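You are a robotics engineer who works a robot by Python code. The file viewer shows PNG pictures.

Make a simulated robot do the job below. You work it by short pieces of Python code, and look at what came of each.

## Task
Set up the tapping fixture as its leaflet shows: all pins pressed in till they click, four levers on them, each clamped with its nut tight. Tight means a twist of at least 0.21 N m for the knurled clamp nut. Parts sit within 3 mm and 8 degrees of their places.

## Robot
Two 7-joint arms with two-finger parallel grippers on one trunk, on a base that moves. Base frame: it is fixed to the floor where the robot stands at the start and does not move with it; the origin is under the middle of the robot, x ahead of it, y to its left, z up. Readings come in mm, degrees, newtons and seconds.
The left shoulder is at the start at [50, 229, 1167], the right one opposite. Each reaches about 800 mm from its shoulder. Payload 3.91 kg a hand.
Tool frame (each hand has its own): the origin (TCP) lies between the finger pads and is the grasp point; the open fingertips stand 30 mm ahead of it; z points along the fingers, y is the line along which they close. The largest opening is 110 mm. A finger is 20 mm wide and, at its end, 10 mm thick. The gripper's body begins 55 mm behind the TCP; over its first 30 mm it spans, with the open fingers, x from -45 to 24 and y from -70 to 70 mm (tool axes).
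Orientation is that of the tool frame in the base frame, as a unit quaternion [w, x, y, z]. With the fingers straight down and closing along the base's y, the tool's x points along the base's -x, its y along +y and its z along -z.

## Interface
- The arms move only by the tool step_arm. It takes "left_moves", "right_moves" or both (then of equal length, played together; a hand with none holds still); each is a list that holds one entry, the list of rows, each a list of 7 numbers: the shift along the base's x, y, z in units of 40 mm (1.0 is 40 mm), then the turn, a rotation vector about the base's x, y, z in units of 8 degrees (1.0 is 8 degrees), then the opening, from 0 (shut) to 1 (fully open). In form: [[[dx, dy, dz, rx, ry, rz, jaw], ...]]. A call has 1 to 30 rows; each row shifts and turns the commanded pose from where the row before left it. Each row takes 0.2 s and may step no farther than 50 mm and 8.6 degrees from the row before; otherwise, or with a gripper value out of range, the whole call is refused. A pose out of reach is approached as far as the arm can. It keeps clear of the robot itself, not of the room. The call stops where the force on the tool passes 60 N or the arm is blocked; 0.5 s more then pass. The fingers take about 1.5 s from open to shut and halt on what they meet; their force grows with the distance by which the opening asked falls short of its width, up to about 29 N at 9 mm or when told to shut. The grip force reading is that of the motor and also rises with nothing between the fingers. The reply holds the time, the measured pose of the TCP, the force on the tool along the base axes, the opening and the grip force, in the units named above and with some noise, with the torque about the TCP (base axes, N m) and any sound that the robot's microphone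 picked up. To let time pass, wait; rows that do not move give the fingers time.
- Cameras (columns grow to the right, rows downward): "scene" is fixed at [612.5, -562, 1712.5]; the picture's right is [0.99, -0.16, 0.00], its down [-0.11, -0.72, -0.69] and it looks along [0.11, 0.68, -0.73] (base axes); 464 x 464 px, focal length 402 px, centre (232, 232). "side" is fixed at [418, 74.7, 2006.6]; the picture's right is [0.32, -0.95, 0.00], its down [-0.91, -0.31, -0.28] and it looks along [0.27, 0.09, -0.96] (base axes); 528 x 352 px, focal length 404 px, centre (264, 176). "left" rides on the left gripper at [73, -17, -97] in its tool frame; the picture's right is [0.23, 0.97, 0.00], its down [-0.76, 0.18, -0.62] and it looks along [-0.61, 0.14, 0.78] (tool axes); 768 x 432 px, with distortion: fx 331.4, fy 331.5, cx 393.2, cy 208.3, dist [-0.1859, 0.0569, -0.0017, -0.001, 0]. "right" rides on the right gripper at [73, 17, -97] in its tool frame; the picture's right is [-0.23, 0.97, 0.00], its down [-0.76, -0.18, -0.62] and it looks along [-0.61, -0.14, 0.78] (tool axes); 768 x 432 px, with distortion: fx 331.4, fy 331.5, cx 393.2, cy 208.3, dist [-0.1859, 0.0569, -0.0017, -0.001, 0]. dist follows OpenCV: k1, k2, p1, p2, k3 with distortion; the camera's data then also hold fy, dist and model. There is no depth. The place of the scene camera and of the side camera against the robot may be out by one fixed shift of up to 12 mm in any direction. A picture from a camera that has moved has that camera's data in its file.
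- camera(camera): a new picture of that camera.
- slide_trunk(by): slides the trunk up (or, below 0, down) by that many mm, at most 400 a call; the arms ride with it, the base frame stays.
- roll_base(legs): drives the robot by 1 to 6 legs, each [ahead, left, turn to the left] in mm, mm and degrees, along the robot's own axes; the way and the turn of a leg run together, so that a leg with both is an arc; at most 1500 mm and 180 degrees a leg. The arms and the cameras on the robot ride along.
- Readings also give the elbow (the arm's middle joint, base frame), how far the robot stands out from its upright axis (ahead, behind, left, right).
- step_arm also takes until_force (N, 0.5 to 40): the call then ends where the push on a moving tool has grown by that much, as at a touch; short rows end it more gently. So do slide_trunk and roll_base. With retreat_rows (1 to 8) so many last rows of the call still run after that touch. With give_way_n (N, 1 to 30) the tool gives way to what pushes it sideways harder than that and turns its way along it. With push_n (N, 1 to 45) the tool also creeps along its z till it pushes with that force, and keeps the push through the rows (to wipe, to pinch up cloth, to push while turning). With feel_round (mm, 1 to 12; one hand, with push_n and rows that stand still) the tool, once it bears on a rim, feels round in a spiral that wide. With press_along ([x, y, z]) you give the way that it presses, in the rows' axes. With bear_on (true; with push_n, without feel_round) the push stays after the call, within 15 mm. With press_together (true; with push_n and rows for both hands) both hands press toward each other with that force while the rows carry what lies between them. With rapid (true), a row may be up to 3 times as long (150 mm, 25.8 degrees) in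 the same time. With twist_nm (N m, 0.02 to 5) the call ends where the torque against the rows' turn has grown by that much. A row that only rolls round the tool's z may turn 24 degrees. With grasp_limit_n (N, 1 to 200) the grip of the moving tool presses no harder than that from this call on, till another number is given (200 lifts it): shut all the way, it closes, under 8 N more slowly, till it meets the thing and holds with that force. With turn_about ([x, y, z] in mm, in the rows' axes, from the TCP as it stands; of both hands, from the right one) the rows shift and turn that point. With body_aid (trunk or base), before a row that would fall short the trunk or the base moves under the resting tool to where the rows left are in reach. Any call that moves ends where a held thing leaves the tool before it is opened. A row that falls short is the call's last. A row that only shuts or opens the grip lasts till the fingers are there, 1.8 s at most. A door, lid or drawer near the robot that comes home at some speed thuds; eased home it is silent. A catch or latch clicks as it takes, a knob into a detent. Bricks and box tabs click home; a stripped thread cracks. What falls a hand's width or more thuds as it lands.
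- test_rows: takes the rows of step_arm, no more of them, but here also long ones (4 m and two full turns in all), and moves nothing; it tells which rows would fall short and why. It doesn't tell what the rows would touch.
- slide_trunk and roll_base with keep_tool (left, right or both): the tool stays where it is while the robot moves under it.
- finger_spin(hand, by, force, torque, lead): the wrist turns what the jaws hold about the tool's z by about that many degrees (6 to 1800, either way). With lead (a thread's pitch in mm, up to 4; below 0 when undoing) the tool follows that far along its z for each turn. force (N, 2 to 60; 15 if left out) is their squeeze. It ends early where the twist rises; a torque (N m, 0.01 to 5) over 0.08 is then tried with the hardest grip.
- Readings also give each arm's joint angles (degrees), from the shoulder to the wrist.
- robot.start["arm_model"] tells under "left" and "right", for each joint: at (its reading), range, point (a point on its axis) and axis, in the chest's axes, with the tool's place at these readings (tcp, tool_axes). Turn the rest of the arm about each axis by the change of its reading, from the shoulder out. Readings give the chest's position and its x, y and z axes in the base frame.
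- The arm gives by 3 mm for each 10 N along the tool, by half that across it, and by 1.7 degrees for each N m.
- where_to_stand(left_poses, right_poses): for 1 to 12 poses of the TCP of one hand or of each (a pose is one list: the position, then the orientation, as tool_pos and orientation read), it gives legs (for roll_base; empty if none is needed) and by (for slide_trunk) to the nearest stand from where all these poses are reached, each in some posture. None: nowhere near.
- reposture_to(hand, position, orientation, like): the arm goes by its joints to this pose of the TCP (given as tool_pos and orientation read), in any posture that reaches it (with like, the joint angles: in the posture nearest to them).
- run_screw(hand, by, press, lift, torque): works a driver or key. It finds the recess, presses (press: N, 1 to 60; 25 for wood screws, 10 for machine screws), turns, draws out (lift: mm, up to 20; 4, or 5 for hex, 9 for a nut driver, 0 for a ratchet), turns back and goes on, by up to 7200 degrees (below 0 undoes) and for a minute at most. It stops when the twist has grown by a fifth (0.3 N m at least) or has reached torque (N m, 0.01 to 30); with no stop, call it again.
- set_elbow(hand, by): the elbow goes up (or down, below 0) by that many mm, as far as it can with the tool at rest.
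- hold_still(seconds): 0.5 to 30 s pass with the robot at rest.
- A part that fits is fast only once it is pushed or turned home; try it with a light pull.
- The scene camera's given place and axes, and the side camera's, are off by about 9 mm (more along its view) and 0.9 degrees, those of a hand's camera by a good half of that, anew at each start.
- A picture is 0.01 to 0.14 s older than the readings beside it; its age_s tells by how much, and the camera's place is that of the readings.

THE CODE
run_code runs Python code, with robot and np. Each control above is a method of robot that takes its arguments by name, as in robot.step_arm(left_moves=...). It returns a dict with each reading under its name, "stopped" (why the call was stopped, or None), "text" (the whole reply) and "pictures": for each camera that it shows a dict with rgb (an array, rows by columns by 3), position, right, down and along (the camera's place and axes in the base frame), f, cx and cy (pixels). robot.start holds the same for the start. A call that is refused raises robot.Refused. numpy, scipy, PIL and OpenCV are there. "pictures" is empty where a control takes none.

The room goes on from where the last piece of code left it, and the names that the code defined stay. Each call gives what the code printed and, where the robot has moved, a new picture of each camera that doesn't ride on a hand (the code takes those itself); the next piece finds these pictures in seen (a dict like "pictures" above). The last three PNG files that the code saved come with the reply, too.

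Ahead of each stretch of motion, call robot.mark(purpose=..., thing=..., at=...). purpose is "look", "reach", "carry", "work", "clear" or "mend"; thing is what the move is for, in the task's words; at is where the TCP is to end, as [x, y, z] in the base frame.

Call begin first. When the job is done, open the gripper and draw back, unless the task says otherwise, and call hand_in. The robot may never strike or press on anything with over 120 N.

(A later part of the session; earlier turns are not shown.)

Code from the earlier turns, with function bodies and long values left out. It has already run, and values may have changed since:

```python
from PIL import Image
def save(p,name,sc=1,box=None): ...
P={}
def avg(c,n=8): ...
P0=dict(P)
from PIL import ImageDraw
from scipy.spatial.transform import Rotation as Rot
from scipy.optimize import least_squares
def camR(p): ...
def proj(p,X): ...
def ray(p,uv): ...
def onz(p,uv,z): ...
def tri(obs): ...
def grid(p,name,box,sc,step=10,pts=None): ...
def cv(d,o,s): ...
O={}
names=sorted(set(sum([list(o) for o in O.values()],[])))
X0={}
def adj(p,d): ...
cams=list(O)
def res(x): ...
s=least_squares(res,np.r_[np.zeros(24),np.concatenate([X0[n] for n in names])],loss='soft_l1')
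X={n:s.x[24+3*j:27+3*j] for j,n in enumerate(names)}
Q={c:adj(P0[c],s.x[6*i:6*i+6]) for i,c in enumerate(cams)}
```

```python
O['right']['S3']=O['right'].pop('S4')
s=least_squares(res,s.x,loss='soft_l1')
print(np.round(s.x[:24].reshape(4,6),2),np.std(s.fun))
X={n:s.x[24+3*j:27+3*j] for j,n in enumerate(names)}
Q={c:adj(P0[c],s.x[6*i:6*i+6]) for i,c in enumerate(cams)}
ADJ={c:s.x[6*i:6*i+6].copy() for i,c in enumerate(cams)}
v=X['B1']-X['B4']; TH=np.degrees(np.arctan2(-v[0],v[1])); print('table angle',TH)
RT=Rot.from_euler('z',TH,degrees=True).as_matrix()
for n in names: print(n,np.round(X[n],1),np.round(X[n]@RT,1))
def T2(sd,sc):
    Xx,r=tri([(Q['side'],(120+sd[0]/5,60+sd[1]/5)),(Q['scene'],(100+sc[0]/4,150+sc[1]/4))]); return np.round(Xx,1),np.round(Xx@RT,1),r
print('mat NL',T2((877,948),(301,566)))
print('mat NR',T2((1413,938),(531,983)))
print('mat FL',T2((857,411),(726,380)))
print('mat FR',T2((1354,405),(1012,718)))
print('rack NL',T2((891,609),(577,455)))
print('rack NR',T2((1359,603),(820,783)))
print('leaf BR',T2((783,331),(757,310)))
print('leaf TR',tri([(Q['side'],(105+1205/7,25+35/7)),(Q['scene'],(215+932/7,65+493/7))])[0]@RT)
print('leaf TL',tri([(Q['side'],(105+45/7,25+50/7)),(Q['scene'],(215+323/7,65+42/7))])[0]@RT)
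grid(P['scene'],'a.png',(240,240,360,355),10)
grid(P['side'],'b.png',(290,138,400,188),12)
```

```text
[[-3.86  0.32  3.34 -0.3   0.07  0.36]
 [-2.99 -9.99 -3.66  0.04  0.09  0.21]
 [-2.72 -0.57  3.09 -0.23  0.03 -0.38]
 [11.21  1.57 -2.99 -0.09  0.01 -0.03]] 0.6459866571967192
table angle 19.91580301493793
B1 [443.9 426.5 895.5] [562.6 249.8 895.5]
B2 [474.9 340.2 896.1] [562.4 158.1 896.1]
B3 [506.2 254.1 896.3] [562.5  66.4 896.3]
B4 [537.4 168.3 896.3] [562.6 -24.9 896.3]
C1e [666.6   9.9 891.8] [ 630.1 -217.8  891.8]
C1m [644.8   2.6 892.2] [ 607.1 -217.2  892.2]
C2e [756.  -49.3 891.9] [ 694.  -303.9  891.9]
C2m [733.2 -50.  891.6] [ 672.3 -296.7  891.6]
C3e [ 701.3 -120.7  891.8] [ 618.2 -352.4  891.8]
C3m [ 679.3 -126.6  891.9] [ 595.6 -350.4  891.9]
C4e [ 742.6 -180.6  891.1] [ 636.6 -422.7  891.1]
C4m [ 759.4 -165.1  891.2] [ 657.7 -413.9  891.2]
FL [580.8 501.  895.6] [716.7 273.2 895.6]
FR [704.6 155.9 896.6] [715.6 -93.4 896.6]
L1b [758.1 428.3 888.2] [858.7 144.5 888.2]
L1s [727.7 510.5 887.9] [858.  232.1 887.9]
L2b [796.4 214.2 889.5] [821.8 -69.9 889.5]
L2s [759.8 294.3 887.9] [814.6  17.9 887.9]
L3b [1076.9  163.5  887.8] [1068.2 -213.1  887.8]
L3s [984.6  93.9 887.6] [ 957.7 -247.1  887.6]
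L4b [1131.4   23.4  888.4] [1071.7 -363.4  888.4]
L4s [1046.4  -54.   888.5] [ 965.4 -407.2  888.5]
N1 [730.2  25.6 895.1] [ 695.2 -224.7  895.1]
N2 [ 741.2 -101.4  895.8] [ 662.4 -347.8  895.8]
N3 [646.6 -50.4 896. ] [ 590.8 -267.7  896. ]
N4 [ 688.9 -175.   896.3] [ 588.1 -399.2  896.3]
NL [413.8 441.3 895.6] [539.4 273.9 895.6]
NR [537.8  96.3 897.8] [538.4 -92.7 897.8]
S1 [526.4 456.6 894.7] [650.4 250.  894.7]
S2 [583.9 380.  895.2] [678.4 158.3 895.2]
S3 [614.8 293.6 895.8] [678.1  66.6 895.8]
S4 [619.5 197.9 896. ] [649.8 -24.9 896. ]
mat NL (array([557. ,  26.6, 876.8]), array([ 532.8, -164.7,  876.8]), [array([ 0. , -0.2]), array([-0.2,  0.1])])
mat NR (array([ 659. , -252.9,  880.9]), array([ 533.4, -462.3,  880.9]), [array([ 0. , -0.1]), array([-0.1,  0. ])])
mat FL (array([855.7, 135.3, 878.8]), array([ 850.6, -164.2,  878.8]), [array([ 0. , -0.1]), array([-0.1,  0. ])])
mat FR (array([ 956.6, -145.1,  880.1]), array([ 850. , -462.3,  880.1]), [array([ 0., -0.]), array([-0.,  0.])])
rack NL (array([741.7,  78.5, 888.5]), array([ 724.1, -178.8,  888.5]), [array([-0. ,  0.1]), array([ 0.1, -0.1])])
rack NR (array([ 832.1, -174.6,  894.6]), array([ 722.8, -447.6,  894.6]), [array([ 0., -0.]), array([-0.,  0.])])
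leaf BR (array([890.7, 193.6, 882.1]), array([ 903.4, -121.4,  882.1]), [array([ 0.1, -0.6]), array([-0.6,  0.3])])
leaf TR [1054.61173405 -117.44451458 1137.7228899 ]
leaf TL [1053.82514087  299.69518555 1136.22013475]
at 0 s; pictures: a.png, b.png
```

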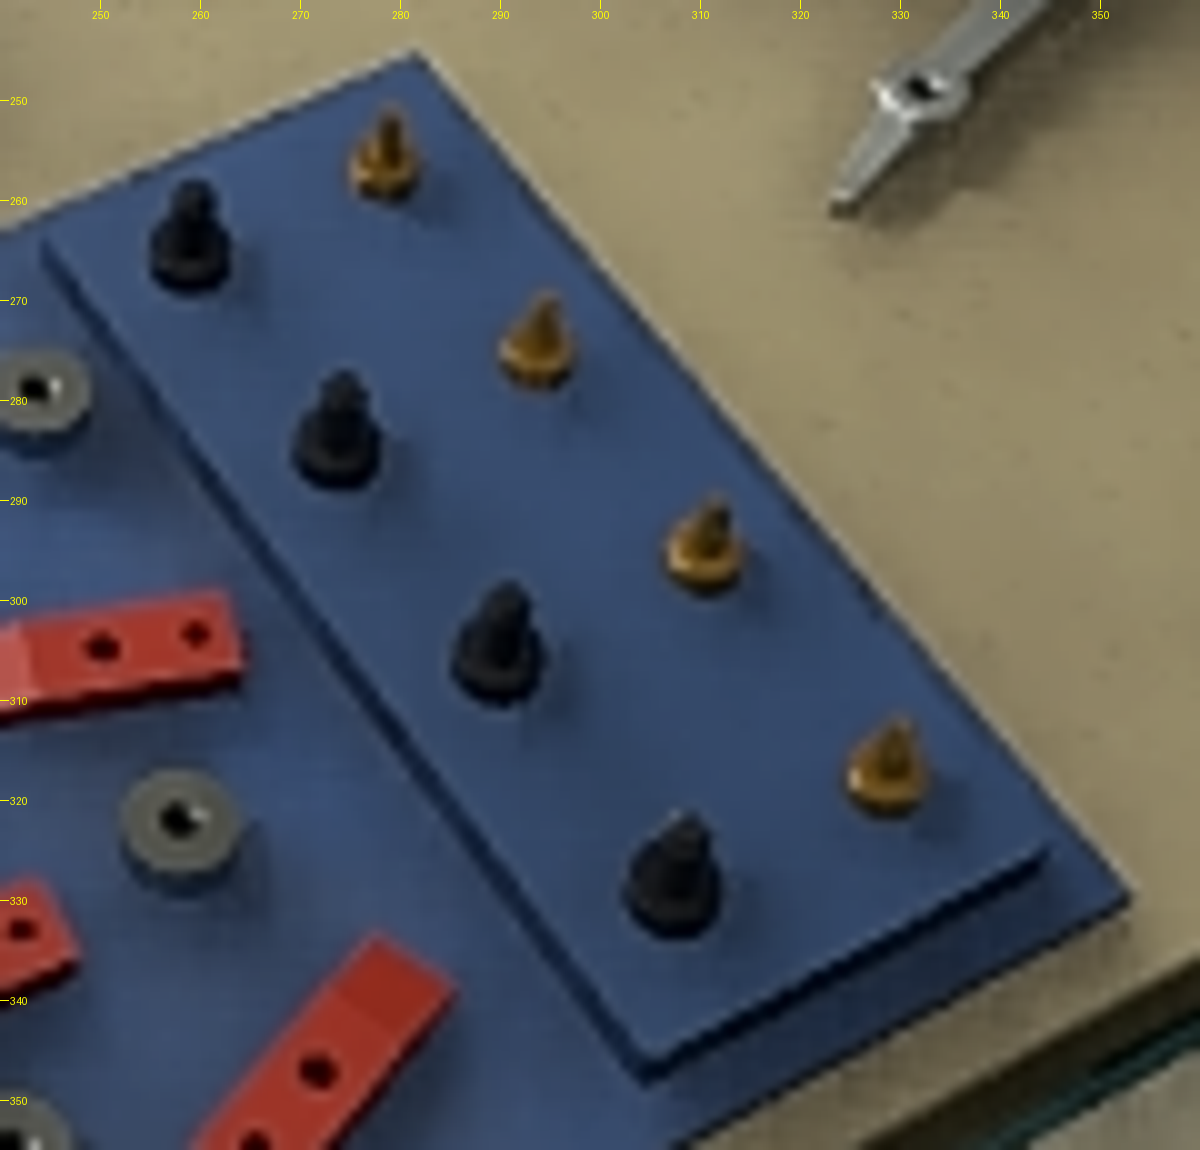

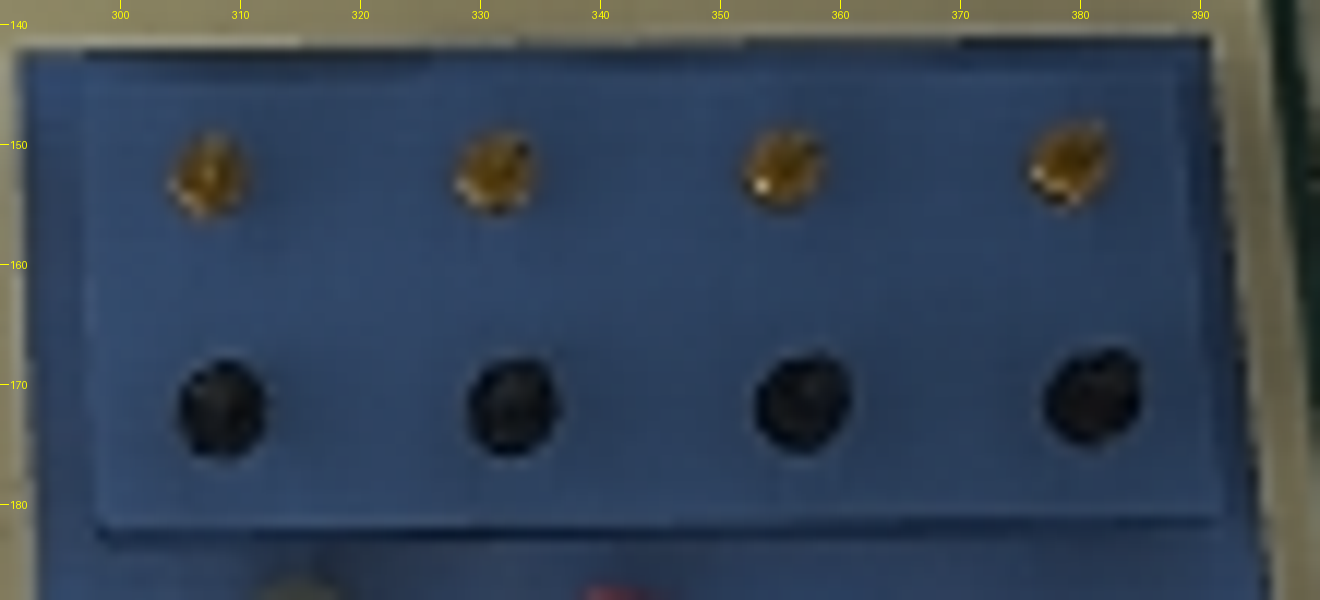

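```python
def W(p): return RT@np.array(p,float)      # table frame -> base
def Tt(p): return np.array(p,float)@RT
R0=Rot.from_quat([0,1,0,0])
def ori(yaw,pitch=0,roll=0):  # yaw in table frame; pitch>0 tips fingers forward (table +u)
    return Rot.from_euler('z',TH,degrees=True)*Rot.from_euler('y',-pitch,degrees=True)*Rot.from_euler('x',roll,degrees=True)*Rot.from_euler('z',yaw,degrees=True)*R0
def qw(R): x,y,z,w=R.as_quat(); return [w,x,y,z]
def Rq(q): return Rot.from_quat([q[1],q[2],q[3],q[0]])
def pose(p,R): return [float(a) for a in list(W(p))+qw(R)]
for nm,sd,sc in [('K1',(222,412),(190,248)),('K2',(512,410),(338,440)),('K3',(799,406),(497,652)),('K4',(1088,402),(672,882)),('G1',(208,180),(384,163)),('G2',(494,176),(537,347)),('G3',(783,174),(704,550)),('G4',(1066,170),(886,772))]:
    Xx,r=tri([(Q['side'],(290+sd[0]/12,138+sd[1]/12)),(Q['scene'],(240+sc[0]/10,240+sc[1]/10))]); X[nm]=Xx; print(nm,np.round(Tt(Xx),1),r)
def wts(**k):
    r=robot.where_to_stand(**k); return r['text'] if isinstance(r,dict) else r
print(wts(right_poses=[pose((1015,-385,910),ori(0))]))
print(wts(right_poses=[pose((1015,-230,910),ori(0))]))
print(wts(right_poses=[pose((815,-415,930),ori(0)),pose((650,250,930),ori(0)),pose((562,250,930),ori(0)),pose((562,-25,930),ori(0))]))
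print(wts(right_poses=[pose((815,-415,930),ori(0))]))
save(P0['scene'],'a.png',3,(0,130,260,464))
save(P0['side'],'b.png',2.5)
```

```text
K1 [ 749.5 -208.5  900.7] [array([ 0. , -0.2]), array([-0.2,  0.1])]
K2 [ 749.3 -278.1  901.2] [array([ 0.1, -0.3]), array([-0.3,  0.2])]
K3 [ 749.5 -347.2  900. ] [array([ 0.1, -0.3]), array([-0.3,  0.1])]
K4 [ 749.6 -416.8  899.9] [array([ 0.1, -0.2]), array([-0.3,  0.1])]
G1 [ 809.  -208.   899.7] [array([ 0.1, -0.3]), array([-0.3,  0.1])]
G2 [ 809.  -277.6  900.5] [array([ 0.1, -0.3]), array([-0.3,  0.2])]
G3 [ 808.5 -347.8  901.2] [array([ 0.1, -0.4]), array([-0.4,  0.2])]
G4 [ 809.2 -417.3  899.9] [array([ 0.1, -0.4]), array([-0.5,  0.2])]
legs: [[300.0, 0.0, 0.0], [0.0, 0.0, 60.0]]
by: 0.0
legs: [[300.0, 0.0, 0.0], [0.0, 0.0, 90.0]]
by: 0.0
legs: [[300.0, 150.0, 0.0], [0.0, 0.0, 30.0]]
by: 100.0
legs: [[375.0, 0.0, 0.0], [0.0, 0.0, 15.0]]
by: 0.0
at 0 s; pictures: scene, side, a.png, b.png
```

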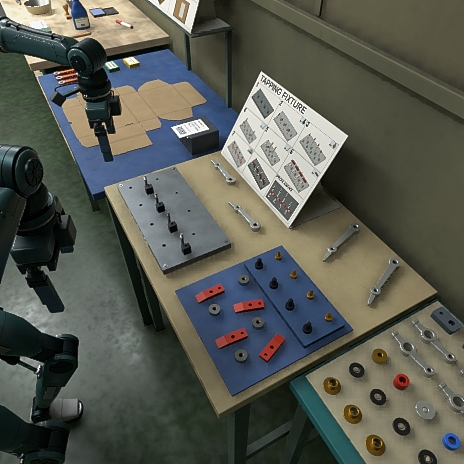

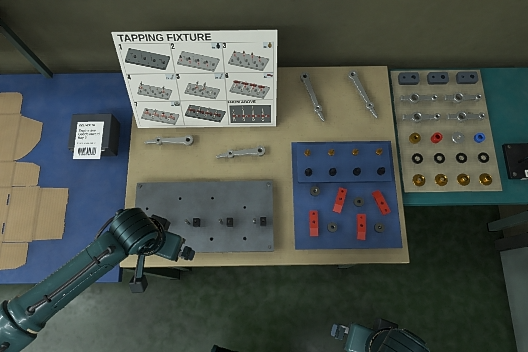

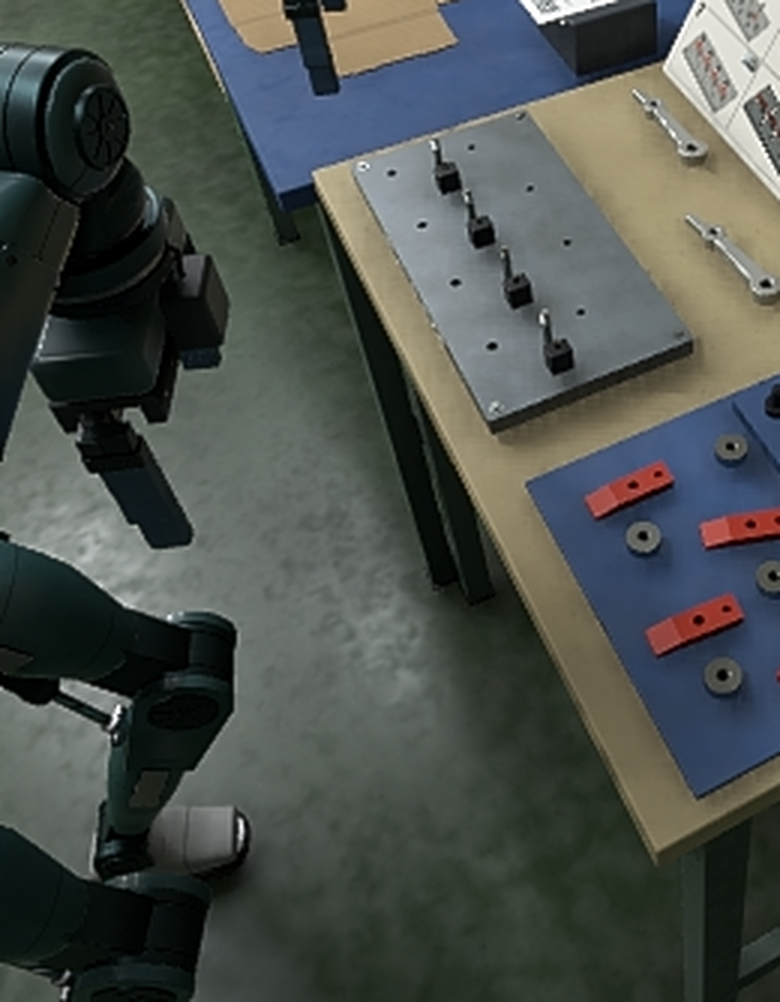

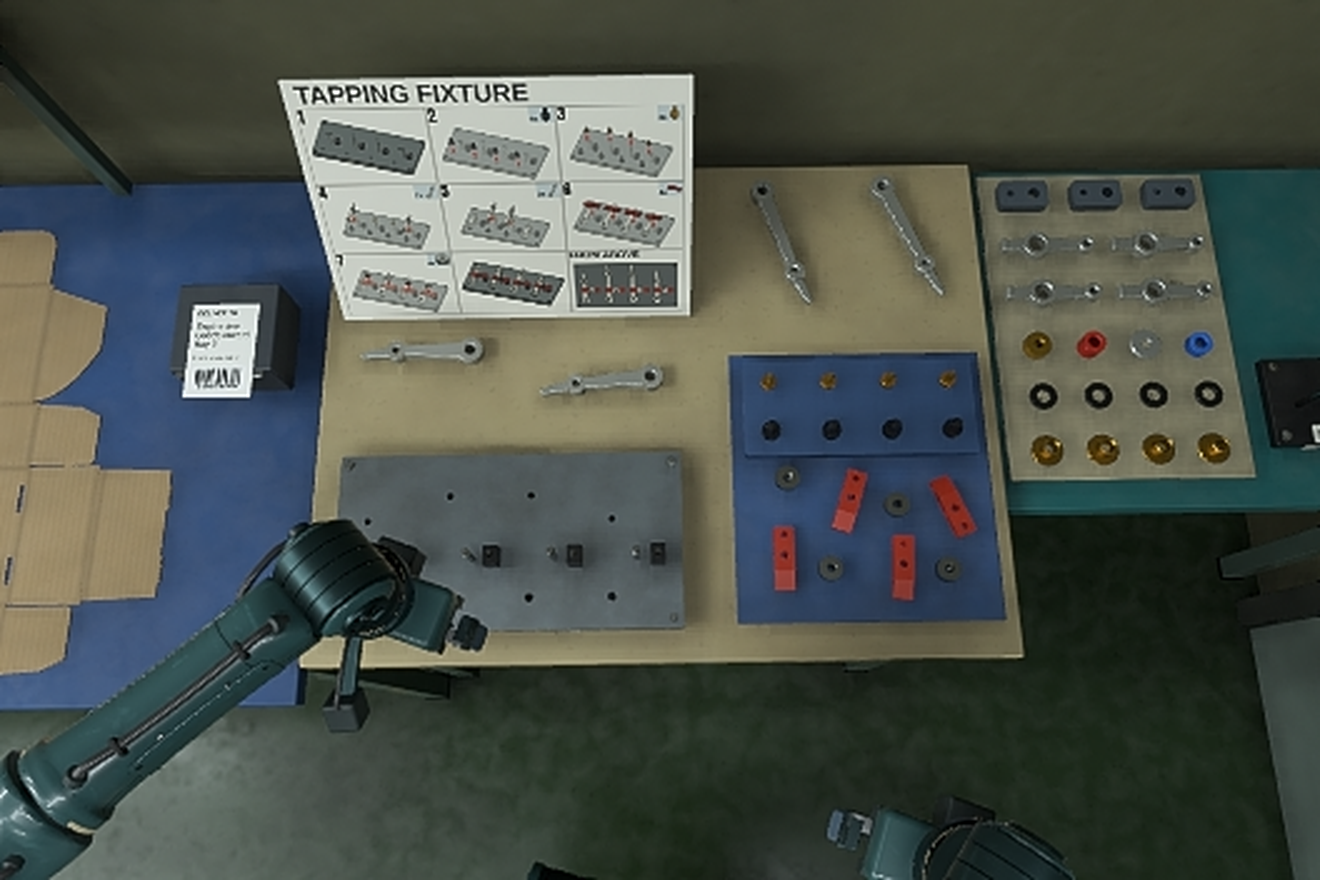

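```python
def ony(p,uv,y):
    d=ray(p,uv); return p['position']+d*(y-p['position'][1])/d[1]
print('foot tip',onz(Q['scene'],(82.7,410),20))
for y in (100,130,160): print('knee L',ony(Q['scene'],(78,352),y),'thigh top',ony(Q['scene'],(0,325),y),'knee R',ony(Q['scene'],(70,440),-y))
print('table corner',Tt(onz(Q['side'],(120+1447/5,60+1012/5),876)),Tt(onz(Q['scene'],(100+16/4,150+150/4),876)))
print('leg L',Tt(onz(Q['scene'],(480/3,130+598/3),0)),'leg R',Tt(onz(Q['right'],(762/2,135/2),0)))
AM=robot.start['arm_model']
def fk(h,q):
    m=AM[h]; R=np.eye(3); t=np.zeros(3); el=None
    for i in range(7):
        a=np.array(m['axis'][i]); a=a/np.linalg.norm(a); p=np.array(m['point'][i])
        if i==3: el=R@p+t
        Ri=Rot.from_rotvec(a*np.radians(q[i]-m['at'][i])).as_matrix()
        t=t+R@(p-Ri@p); R=R@Ri
    return R@np.array(m['tcp'])+t, R@np.array(m['tool_axes']).T, el
def ik(h,p,R,q0):
    rg=np.array(AM[h]['range']); q0=np.clip(q0,rg[:,0]+1.01,rg[:,1]-1.01)
    def f(q):
        a,b,_=fk(h,q); return np.r_[a-p,np.degrees(Rot.from_matrix(b@R.T).as_rotvec())*3,(q-q0)*0.003]
    s=least_squares(f,q0,bounds=(rg[:,0]+1,rg[:,1]-1),max_nfev=60)
    return s.x,np.linalg.norm(s.fun[:6])
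def chk(h,st,pts,q0):
    u,v,hd,z=st; Rb=Rot.from_euler('z',TH+hd,degrees=True).as_matrix(); o=W((u,v,z))
    for n,p,yaw in pts:
        q,e=ik(h,Rb.T@(W(p)-o),Rb.T@ori(yaw).as_matrix(),q0)
        print(n,np.round(q),round(e,1),'elbow',np.round(Tt(Rb@fk(h,q)[2]+o)))
pts=[('K1',(749,-208,935),0),('G4',(809,-417,935),0),('B4',(562,-25,935),0),('B1',(562,250,935),0),('S1',(650,250,935),0),('S1up',(650,250,1020),0),('C1',(607,-217,912),0),('C1up',(607,-217,1010),0),('N3',(590,-267,912),0),('N4',(588,-399,912),0),('L1',(858,188,908),90),('L2',(818,-26,908),90),('L3',(1013,-230,908),17),('L4',(1018,-385,908),22)]
for st in [(280,-20,15,1167),(280,-40,35,1260)]:
    print(st); chk('right',st,pts,np.array([70,30,-50,80,-60,80,-90.]))
```

```text
foot tip [ 97.53001901 115.98795168  20.        ]
knee L [215.62413416 100.         516.95580531] thigh top [ 61.22162488 100.         722.73637663] knee R [ 161.8347862  -100.          333.01672553]
knee L [198.03956863 130.         463.74609154] thigh top [ 36.74399451 130.         678.71342302] knee R [ 190.28946813 -130.          420.46464802]
knee L [180.4550031  160.         410.53637777] thigh top [ 12.26636413 160.         634.69046941] knee R [ 218.74415005 -160.          507.91257051]
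table corner [ 493.0546233  -478.19511862  876.        ] [492.72585262 315.14455626 876.        ]
leg L [546.81225348 281.10492246   0.        ] leg R [ 536.01925108 -451.38679465    0.        ]
(280, -20, 15, 1167)
K1 [  66.   66.  -69.  114.  -99.   93. -119.] 0.0 elbow [ 587. -461. 1115.]
G4 [  59.   82.  -63.   89.  -94.   87. -159.] 0.0 elbow [ 523. -507. 1143.]
B4 [  70.   31.  -81.  135. -104.  101.  -64.] 0.0 elbow [ 676. -299. 1075.]
B1 [ 83. -18. -91.  74. -97.  89. -72.] 0.0 elbow [ 633.  -42. 1131.]
S1 [ 83. -16. -90.  60. -96.  89. -88.] 0.0 elbow [ 640.  -50. 1134.]
S1up [ 92. -17. -84.  60. -90.  95. -88.] 0.0 elbow [ 641.  -49. 1181.]
C1 [  29.   77.  -43.  143. -107.   91. -104.] 1.8 elbow [ 517. -503. 1101.]
C1up [  40.   72.  -27.  143.  -85.  110. -101.] 6.4 elbow [ 542. -489. 1098.]
N3 [  -5.  103.  -19.  143.  -99.   65. -112.] 10.7 elbow [ 490. -515. 1231.]
N4 [  55.  119.  -82.  135.  -95.   62. -147.] 0.0 elbow [ 357. -527. 1245.]
L1 [  96.   -4. -119.   62.  -90.   58. -171.] 82.0 elbow [ 675. -112. 1191.]
L2 [ 113.   21. -137.  100.  -90.   49. -171.] 56.0 elbow [ 680. -254. 1269.]
L3 [  85.   32.  -96.   37.  -90.   76. -171.] 31.3 elbow [ 688. -301. 1142.]
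L4 [  91.   49. -112.   49.  -90.   65. -171.] 71.8 elbow [ 656. -384. 1164.]
(280, -40, 35, 1260)
K1 [  46.   93.  -76.  123. -106.   64. -111.] 0.0 elbow [ 635. -450. 1262.]
G4 [  51.  108.  -90.   96.  -80.   52. -160.] 0.0 elbow [ 578. -479. 1308.]
B4 [  47.   49.  -82.  140. -127.   95.  -57.] 0.0 elbow [ 711. -286. 1112.]
B1 [  70.    2.  -92.   84. -109.   86.  -62.] 0.0 elbow [ 685.  -23. 1154.]
S1 [  72.    7.  -90.   75. -107.   84.  -76.] 0.0 elbow [ 703.  -43. 1164.]
S1up [  80.    8.  -86.   80. -100.   91.  -74.] 0.0 elbow [ 716.  -43. 1207.]
C1 [ -23.  104.  -35.  143. -134.   47.  -76.] 7.7 elbow [ 659. -425. 1312.]
C1up [ -20.  142.  -34.  143.  -65.   19. -125.] 44.2 elbow [ 648. -308. 1475.]
N3 [  -7.  110.  -63.  143. -146.   35.  -74.] 8.9 elbow [ 639. -430. 1350.]
N4 [  42.  126. -115.  131. -121.   25. -127.] 0.0 elbow [ 505. -481. 1379.]
L1 [  90.   16. -125.   67.  -90.   53. -171.] 52.0 elbow [ 740.  -83. 1249.]
L2 [ 106.   43. -146.  103.  -97.   44. -171.] 26.1 elbow [ 757. -234. 1309.]
L3 [  68.   60.  -87.   49.  -90.   70. -171.] 11.1 elbow [ 732. -317. 1196.]
L4 [  76.   74. -107.   57.  -90.   56. -171.] 56.8 elbow [ 700. -384. 1229.]
at 0 s; pictures: none, as the robot has not moved
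```

```python
for i in range(6):
    r=robot.camera(camera='right'); p=r['pictures']['right']
    if i==0: print(r['text'],list(r.keys()))
    print(p['position'],p['along'],r.get('right_tool_pos'))
for st in [(275,-10,25,1230),(280,-30,30,1240)]:
    print(st); chk('right',st,pts[:6]+[('B4up',(562,-25,1020),0),('L1',(858,188,908),-90),('L2',(818,-26,908),-90),('L3',(1013,-230,908),-163),('L4',(1018,-385,908),-158)],np.array([70,30,-50,80,-60,80,-90.]))
def toolpts(p,h,pts):
    R=Rq(robot.start[h+'_orientation']); return proj(p,R.apply(pts)+np.array(robot.start[h+'_tool_pos']))
fp=[(sx*10,sy*55,z) for sx in(-1,1) for sy in(-1,1) for z in (30,0,-30)]
grid(P0['right'],'a.png',(90,80,730,340),2.4,20,pts=toolpts(P0['right'],'right',fp))
grid(P0['left'],'b.png',(60,80,700,340),2.4,20,pts=toolpts(P0['left'],'left',fp))
```

```text
taken ['stopped', 'text', 'taken', 'pictures']
[ 320.9 -118.5 1303.6] [ 0.6072 -0.1397 -0.7822] None
[ 320.9 -118.5 1303.6] [ 0.6072 -0.1397 -0.7822] None
[ 320.9 -118.5 1303.6] [ 0.6072 -0.1397 -0.7822] None
[ 320.9 -118.5 1303.6] [ 0.6072 -0.1397 -0.7822] None
[ 320.9 -118.5 1303.6] [ 0.6072 -0.1397 -0.7822] None
[ 320.9 -118.5 1303.6] [ 0.6072 -0.1397 -0.7822] None
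(275, -10, 25, 1230)
K1 [  51.   83.  -69.  118. -103.   77. -119.] 0.0 elbow [ 590. -452. 1199.]
G4 [  50.   96.  -74.   89.  -85.   66. -162.] 0.0 elbow [ 540. -481. 1244.]
B4 [  55.   45.  -82.  140. -119.   97.  -64.] 0.0 elbow [ 678. -301. 1098.]
B1 [  74.   -5.  -92.   84. -106.   87.  -66.] 0.0 elbow [ 666.  -31. 1145.]
S1 [  76.   -1.  -90.   73. -104.   86.  -81.] 0.0 elbow [ 679.  -48. 1153.]
S1up [ 84.   0. -86.  76. -97.  93. -79.] 0.0 elbow [ 688.  -48. 1199.]
B4up [  55.   39.  -62.  143. -102.  114.  -60.] 4.3 elbow [ 686. -270. 1094.]
L1 [  76.   -1.  -86.   30. -101.   80.  -34.] 0.0 elbow [ 679.  -46. 1155.]
L2 [  60.   45.  -71.   91. -111.   88.  -22.] 0.0 elbow [ 689. -297. 1118.]
L3 [ 75.  32. -81.   8. -93.  78. -16.] 0.0 elbow [ 720. -216. 1163.]
L4 [ 73.  45. -80.   8. -89.  72. -35.] 22.0 elbow [ 707. -287. 1164.]
(280, -30, 30, 1240)
K1 [  48.   88.  -71.  122. -104.   71. -114.] 0.0 elbow [ 615. -458. 1225.]
G4 [  51.  103.  -82.   95.  -83.   60. -160.] 0.0 elbow [ 558. -488. 1275.]
B4 [  52.   45.  -82.  140. -122.   97.  -59.] 0.0 elbow [ 701. -291. 1099.]
B1 [  73.   -2.  -92.   83. -107.   87.  -64.] 0.0 elbow [ 677.  -27. 1148.]
S1 [  74.    2.  -89.   73. -106.   86.  -78.] 0.0 elbow [ 691.  -46. 1153.]
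S1up [ 83.   3. -86.  77. -98.  92. -76.] 0.0 elbow [ 703.  -46. 1202.]
B4up [  53.   39.  -62.  143. -104.  114.  -55.] 8.3 elbow [ 708. -256. 1096.]
L1 [  74.    5.  -85.   37. -102.   79.  -28.] 0.0 elbow [ 702.  -62. 1157.]
L2 [  56.   49.  -69.   95. -112.   86.  -18.] 0.0 elbow [ 708. -304. 1125.]
L3 [  67.   48.  -71.   36. -100.   79.   -1.] 0.0 elbow [ 725. -290. 1160.]
L4 [  68.   49.  -57.    8. -108.   76.  -36.] 8.9 elbow [ 726. -294. 1168.]
at 0 s; pictures: a.png, b.png
```

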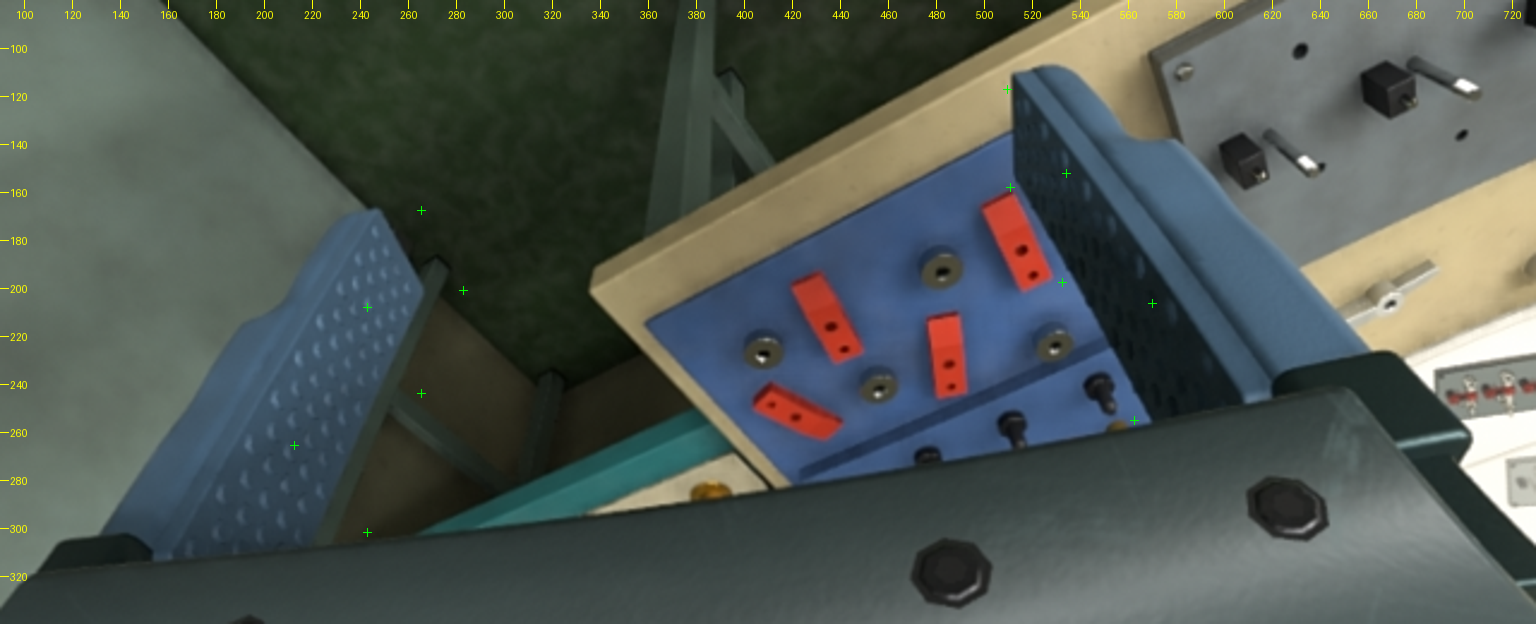

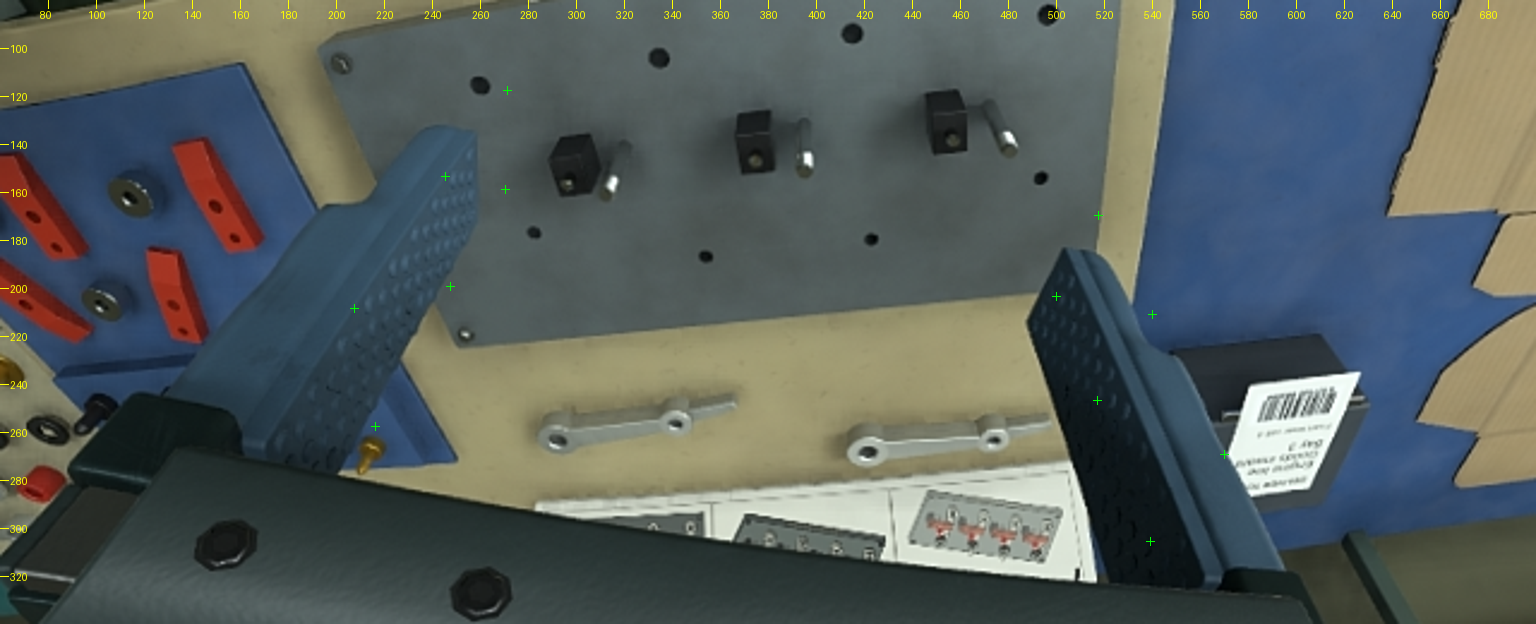

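```python
LOG=[]
def show(r,h='right'):
    LOG.append(r)
    R=Rq(r[h+'_orientation']); e=(Rot.from_euler('z',-TH,degrees=True)*R*R0.inv()).as_euler('zyx',degrees=True)
    print('t',r['time'],'pos',np.round(Tt(r[h+'_tool_pos']),1),'ypr',np.round(e,1),'F',np.round(Tt(r[h+'_contact_force']),1),'T',np.round(Tt(r[h+'_torque']),2),'gap',r[h+'_finger_gap'],'grip',r[h+'_grasp_force'],'q',np.round(r[h+'_joint angles']),'stopped',r['stopped'])
    ex={k:v for k,v in r.items() if k not in robot.start}
    if ex: print('   extra',ex)
robot.mark(purpose='reach',thing='black pin',at=[float(a) for a in W((749,-208,1000))])
r=robot.roll_base(legs=[[250,0,40]]); show(r); print(r['text'])
SH={}
SH['r0']=P0['right']; SH['l0']=P0['left']
SH['r1']=avg('right',4); SH['l1']=avg('left',4)
grid(SH['r1'],'a.png',(0,0,768,432),2,20,pts=proj(SH['r1'],[X[n] for n in X]))
grid(SH['l1'],'b.png',(0,0,768,432),2,20,pts=proj(SH['l1'],[X[n] for n in X if n[0] in 'BS']))
```

```text
t 2.4 pos [ 655.6   15.6 1206.1] ypr [20.9  0.  -0. ] F [ 0.1 -0.7 -0.9] T [0.05 0.01 0.  ] gap 109.9 grip 0.1 q [ 109.   34.  -71.  100.  -67.  115. -107.] stopped None
time: 2.4
left_tool_pos: [351.5, 602.0, 1158.7]
left_orientation: [0.0, -0.348, 0.937, 0.0]
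left_contact_force: [0.0, 0.1, 0.4]
left_torque: [0.0, 0.03, 0.0]
left_finger_gap: 109.9
left_grasp_force: 0.2
left_joint angles: [-26.6, 134.5, 34.7, 97.4, 128.6, -85.1, 29.4]
left_elbow: [61.3, 525.3, 1361.3]
right_tool_pos: [611.1, 238.0, 1206.1]
right_orientation: [0.0, -0.349, 0.937, 0.0]
right_contact_force: [0.3, -0.6, -0.9]
right_torque: [0.04, 0.03, 0.0]
right_finger_gap: 109.9
right_grasp_force: 0.1
right_joint angles: [109.3, 34.4, -71.3, 100.0, -67.1, 115.2, -106.6]
right_elbow: [702.9, -14.6, 1262.8]
trunk travel left (down, up): [-387.0, 116.0]
robot x, y, heading: [223.8, 85.6, 40.9]
stands out: [481.0, 295.0, 516.0, 456.0]
chest position: [224.3, 84.2, 1166.8]
chest axes: [[0.7556, 0.655, 0.0004], [-0.655, 0.7556, 0.0001], [-0.0003, -0.0003, 1.0]]
at 2 s; pictures: scene, side, a.png, b.png
```

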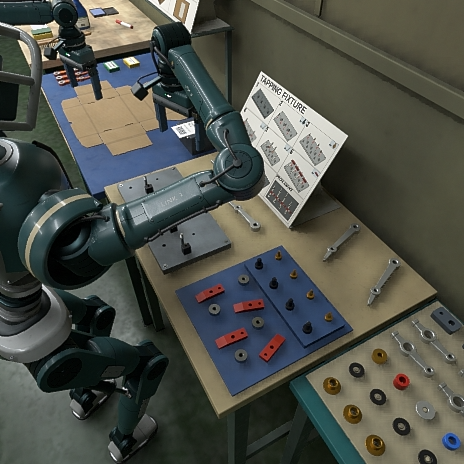

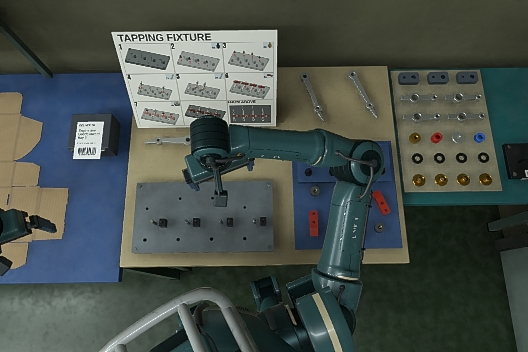

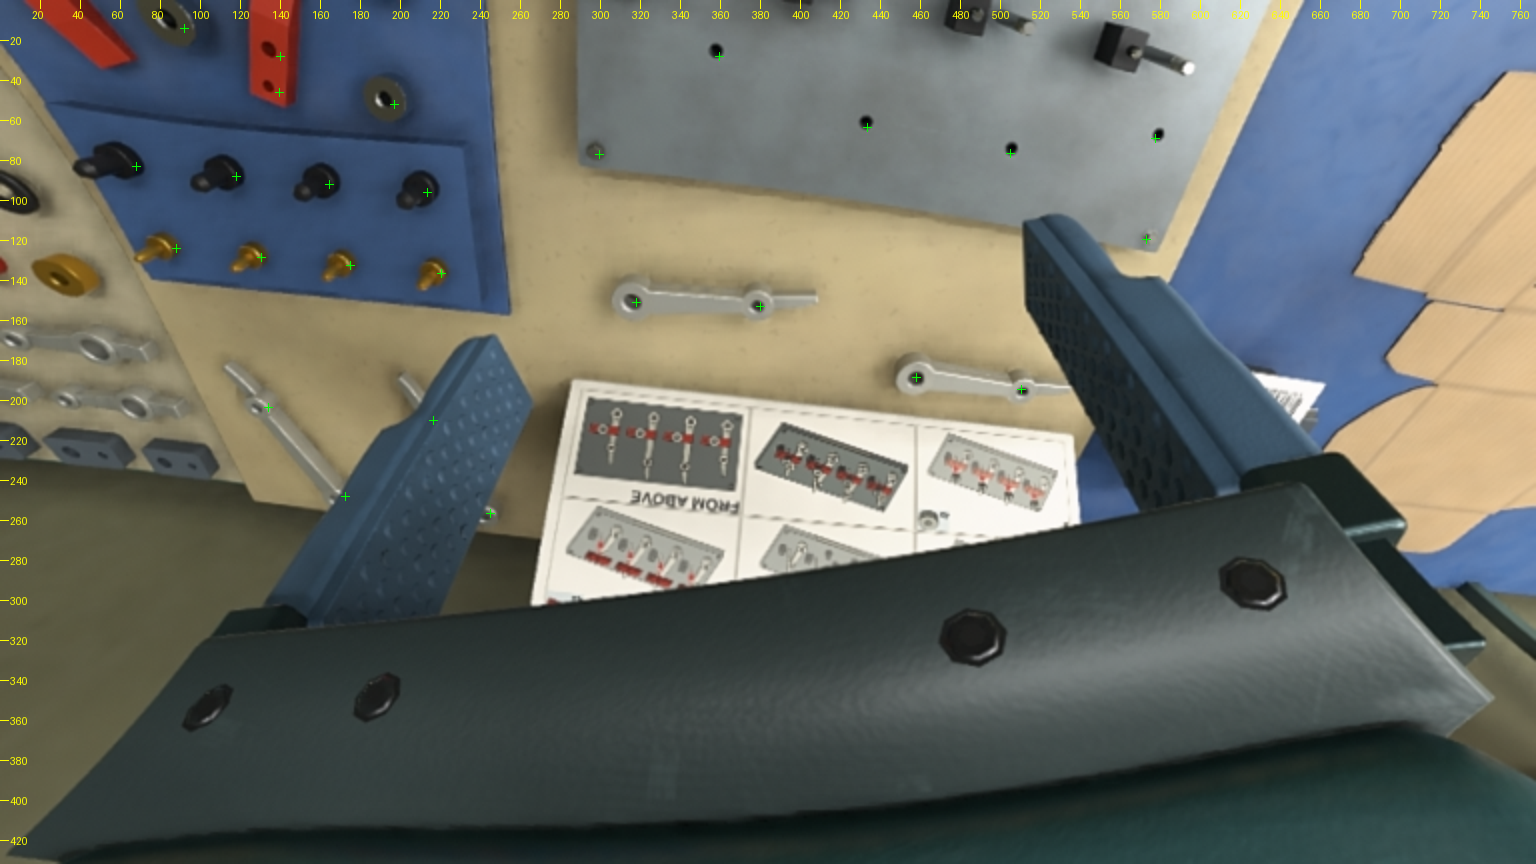

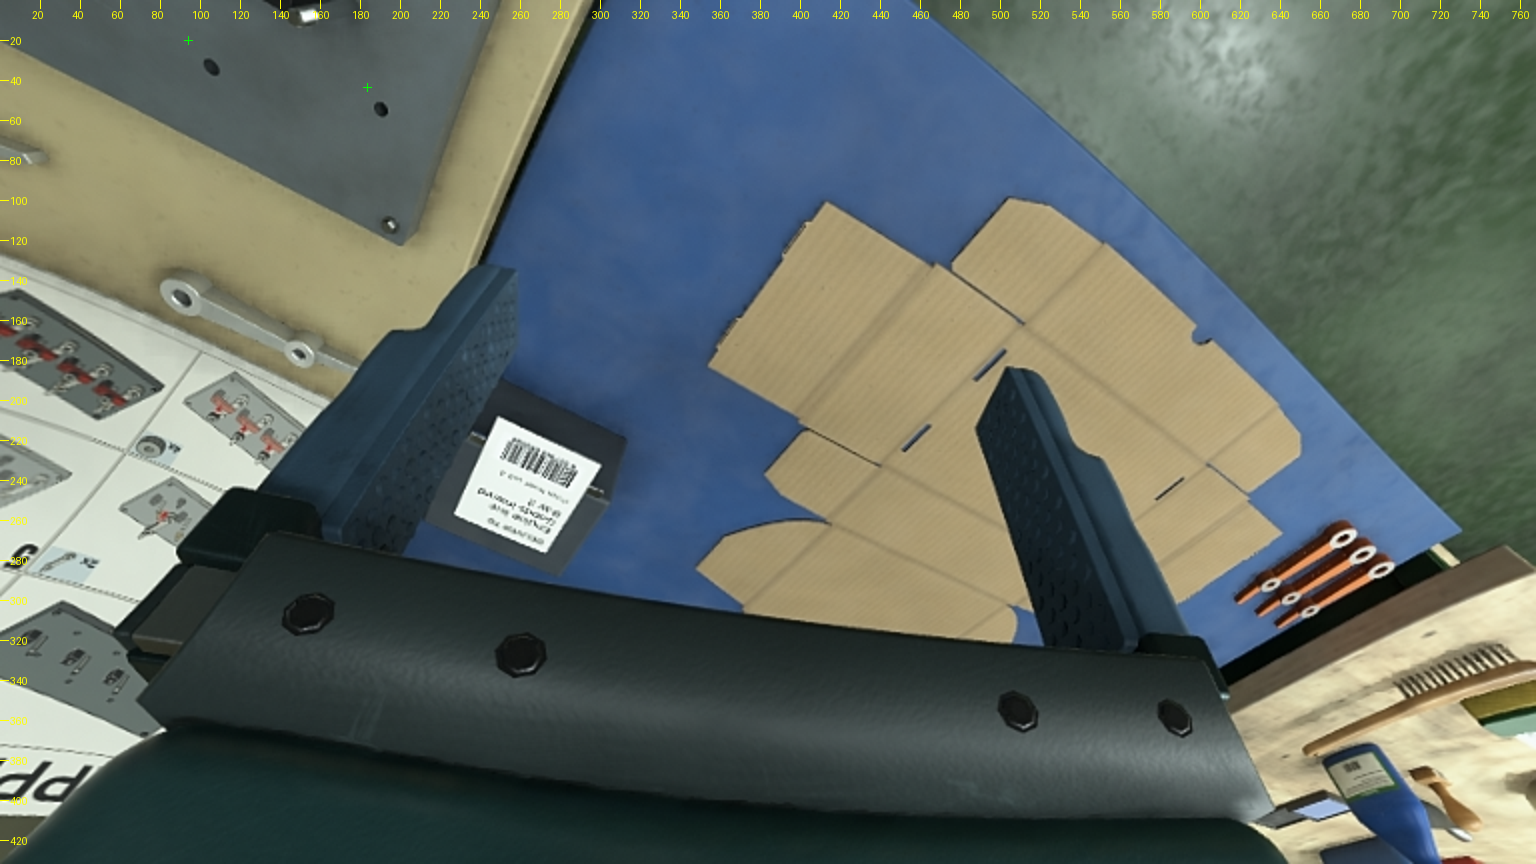

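```python
SH['side']=P0['side']; SH['scene']=P0['scene']
OB={'side':O['side'],'scene':O['scene'],'l0':O['left'],'r0':O['right']}
OB['r1']=cv(dict(S4=(716,50),S3=(866,122),S2=(1011,148),S1=(1159,134),FR=(595,150),N1=(385,98),C2m=(268,49),C2e=(268,86),L2b=(631,300),L2s=(758,305),L1b=(916,378),L1s=(1023,391),L4s=(258,407)),(0,0),2)
OB['l1']=cv(dict(S2=(211,67),S1=(380,109),FL=(390,225),L1b=(180,297),L1s=(299,354)),(0,0),2)
def blob(p,uv,rad,ch=None):
    g=p['rgb'].astype(float); g=g.mean(2) if ch is None else g[...,ch]
    u,v=uv
    for it in range(3):
        yy,xx=np.mgrid[0:g.shape[0],0:g.shape[1]]; d=np.hypot(xx+.5-u,yy+.5-v)
        bg=np.median(g[(d>rad)&(d<rad+2)]); lo=g[d<rad].min()
        w=np.clip(((bg-g)/(bg-lo)-0.2)/0.5,0,1)*(d<rad)
        u,v=(w*(xx+.5)).sum()/w.sum(),(w*(yy+.5)).sum()/w.sum()
    return (u,v)
for s_ in OB:
    for n in OB[s_]:
        if n[0] in 'BS':
            old=OB[s_][n]; OB[s_][n]=blob(SH[s_],old,3.5 if s_[0]=='s' else 6.5)
FING={'r':[((10,-55,30),(247.5,167.5)),((-10,-55,30),(266.3,201.3)),((10,55,30),(511.7,110.8)),((-10,55,30),(512,155))],
      'l':[((10,-55,30),(258.3,135.4)),((-10,-55,30),(258.8,175)),((10,55,30),(503.3,183.8)),((-10,55,30),(487.5,214))]}
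MOUNT={}
for k,h,sg in(('r','right',1),('l','left',-1)):
    p=dict(P0[h]); M=camR(p)@R0.as_matrix(); print(M)
    p['position']=np.array([73,17*sg,-97.]); p['right'],p['down'],p['along']=M; MOUNT[k]=p
def adjc(p,d):  # correction in the camera's own axes
    M=camR(p); return adj(p,np.r_[d[:3]@M,d[3:6]@M])
CAL={k:np.zeros(6) for k in('r','l','side','scene')}; SN={}
def camof(s_): return s_ if s_ in('side','scene') else s_[0]
def CC(s_): return adj(adjc(SH[s_],CAL[camof(s_)]),SN.get(s_,np.zeros(6)))
EXTRA=[]; SIG={}
def BA(fs=1.0,verbose=True):
    cnt={}
    for o in OB.values():
        for n in o: cnt[n]=cnt.get(n,0)+1
    nm=sorted(n for n in cnt if cnt[n]>1); hs=[s_ for s_ in OB if s_[0]!='s']; ck=list(CAL)
    for n in nm:
        if n not in X: X[n]=tri([(CC(s_),OB[s_][n]) for s_ in OB if n in OB[s_]])[0]
    idx={s_:[nm.index(n) for n in OB[s_] if n in nm] for s_ in OB}; uv={s_:np.array([OB[s_][n] for n in OB[s_] if n in nm]) for s_ in OB}
    sg={s_:np.array([SIG.get((s_,n),0.25 if n[0] in 'BS' else 0.5) for n in OB[s_] if n in nm])[:,None] for s_ in OB}
    pl=[i for i,n in enumerate(nm) if n[0] in 'BS' and len(n)==2]
    def un(x): return x[:24].reshape(4,6),x[24:24+6*len(hs)].reshape(-1,6),x[24+6*len(hs):].reshape(-1,3)
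    def f(x):
        c,n_,Xs=un(x); r=[]
        for s_ in OB:
            q=adjc(SH[s_],c[ck.index(camof(s_))])
            if s_ in hs: q=adj(q,n_[hs.index(s_)])
            r.append(((proj(q,Xs[idx[s_]])-uv[s_])/sg[s_]).ravel())
        for k in 'rl':
            r.append(((proj(adjc(MOUNT[k],c[ck.index(k)]),[a for a,b in FING[k]])-np.array([b for a,b in FING[k]]))/fs).ravel())
        r+= [(c[:,:3]/9).ravel(),(c[:,3:]/0.7).ravel(),(n_[:,:3]/0.6).ravel(),(n_[:,3:]/0.08).ravel(),(Xs[pl,2]-Xs[pl,2].mean())/0.1]
        Xd=dict(zip(nm,Xs))
        for e in EXTRA: r.append(np.atleast_1d(e(Xd)))
        return np.concatenate(r)
    x0=np.r_[np.concatenate([CAL[k] for k in ck]),np.concatenate([SN.get(s_,np.zeros(6)) for s_ in hs]),np.concatenate([X[n] for n in nm])]
    s=least_squares(f,x0,loss='soft_l1',f_scale=2,max_nfev=25); c,n_,Xs=un(s.x)
    sd=np.sqrt(np.diag(np.linalg.inv(s.jac.T@s.jac)))
    for i,k in enumerate(ck): CAL[k]=c[i]
    for i,k in enumerate(hs): SN[k]=n_[i]
    for i,k in enumerate(nm): X[k]=Xs[i]
    print('rms',np.std(s.fun)); print(np.round(c,2)); print('sd r',np.round(sd[:6],2))
    if verbose:
        print({k:np.round(SN[k],2).tolist() for k in hs})
        for s_ in OB: print(s_,[(n,np.round(proj(CC(s_),X[n])[0]-u_,1).tolist()) for n,u_ in OB[s_].items() if n in nm and np.linalg.norm(proj(CC(s_),X[n])[0]-u_)>0.8])
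    for k in 'rl': print('fing',np.round(proj(adjc(MOUNT[k],CAL[k]),[a for a,b in FING[k]])-np.array([b for a,b in FING[k]]),1).tolist())
BA(100); print(Tt(X['B4']))
BA(1.0)
for n in X: print(n,np.round(Tt(X[n]),1),end='; ')
save(np.ascontiguousarray(SH['r1']['rgb'][180:305,260:545][::-1,::-1]),'a.png',5)
save(np.ascontiguousarray(SH['r1']['rgb'][50:160,30:250][::-1,::-1]),'b.png',6)
```

```text
[[-0.22448037  0.9744786  -0.00015284]
 [-0.76218791 -0.17567492 -0.62306332]
 [-0.60718873 -0.13974899  0.78217138]]
[[ 0.22739192  0.97380313  0.00062459]
 [-0.76258836  0.17847014 -0.62177762]
 [-0.60560046  0.1409109   0.78319359]]
rms 0.4225093711368562
[[ 6.13  0.59  6.84 -0.12  0.29  0.13]
 [ 5.17 -2.24 -7.32 -0.02 -0.11  0.34]
 [-1.88  2.92 -8.85 -0.13 -0.2  -0.28]
 [-4.99 12.95 -3.79  0.4  -0.19 -0.09]]
sd r [3.29 3.76 5.35 0.19 0.2  0.23]
{'l0': [0.1, 0.51, -0.01, 0.02, -0.03, 0.01], 'r0': [0.12, -0.2, -0.29, -0.05, -0.01, -0.03], 'r1': [-0.24, 0.11, 0.27, 0.04, 0.04, 0.03], 'l1': [0.2, -0.27, 0.01, -0.03, 0.01, -0.01]}
side []
scene [('L1s', [0.9, -0.9])]
l0 []
r0 [('C4m', [-0.4, 0.9]), ('C4e', [1.1, 0.4])]
r1 []
l1 []
fing [[2.6, -3.0], [3.2, -1.5], [-6.1, -1.0], [-4.8, -1.9]]
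fing [[6.1, -7.6], [5.6, -9.0], [-3.7, -9.4], [-3.5, -7.5]]
[562.18876033 -17.35176866 895.10954949]
rms 0.4724577822664064
[[ 5.62 -1.08 11.51 -0.15  0.28  0.01]
 [ 5.55 -7.43 -1.68 -0.28 -0.16  0.23]
 [-2.89  3.33 -6.51 -0.08 -0.11 -0.39]
 [-2.41 15.98 -3.68  0.34 -0.19 -0.22]]
sd r [0.38 0.48 0.53 0.18 0.12 0.1 ]
{'l0': [0.12, 0.62, 0.37, 0.03, -0.05, 0.02], 'r0': [-0.03, -0.36, -0.29, -0.06, -0.01, -0.04], 'r1': [-0.34, 0.13, -0.14, 0.03, 0.06, 0.04], 'l1': [0.29, -0.31, 0.07, -0.05, -0.0, 0.0]}
side []
scene [('L1s', [0.8, -1.0])]
l0 []
r0 [('C4m', [-0.4, 0.9]), ('C4e', [1.1, 0.4])]
r1 []
l1 []
fing [[-0.7, -1.0], [0.6, 1.4], [-0.3, -0.2], [0.5, 0.4]]
fing [[0.3, -0.3], [0.4, -0.8], [-0.1, -0.7], [-0.9, 1.6]]
B1 [563.3 258.7 888. ]; B2 [563.5 166.4 888. ]; B3 [563.8  74.1 888. ]; B4 [563.9 -18.  888. ]; C1e [ 632.2 -212.6  883.2]; C1m [ 609.  -212.   883.5]; C2e [ 696.7 -299.3  883.5]; C2m [ 674.9 -292.3  883.1]; C3e [ 620.6 -348.4  882.8]; C3m [ 597.7 -346.4  882.6]; C4e [ 639.2 -419.6  881.5]; C4m [ 660.3 -410.2  881.8]; FL [718.7 283.  888.5]; FR [718.2 -86.9 889. ]; L1b [861.9 152.6 882.7]; L1s [861.8 241.5 882.6]; L2b [825.  -63.5 882.6]; L2s [817.9  25.5 880.8]; L3b [1073.5 -207.4  881.4]; L3s [ 962.4 -241.8  880.5]; L4b [1077.4 -358.9  881.4]; L4s [ 970.1 -403.3  881.3]; N1 [ 697.4 -219.6  887.3]; N2 [ 665.  -343.6  887. ]; N3 [ 592.6 -263.   886.9]; N4 [ 590.2 -395.6  886.8]; NL [539.4 282.4 889. ]; NR [539.5 -86.6 889. ]; S1 [651.9 259.  888. ]; S2 [680.2 166.9 888. ]; S3 [680.4  74.4 888.1]; S4 [652.3 -18.  888. ]; K1 [ 749.5 -208.5  900.7]; K2 [ 749.3 -278.1  901.2]; K3 [ 749.5 -347.2  900. ]; K4 [ 749.6 -416.8  899.9]; G1 [ 809.  -208.   899.7]; G2 [ 809.  -277.6  900.5]; G3 [ 808.5 -347.8  901.2]; G4 [ 809.2 -417.3  899.9];
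at 2 s; pictures: a.png, b.png
```

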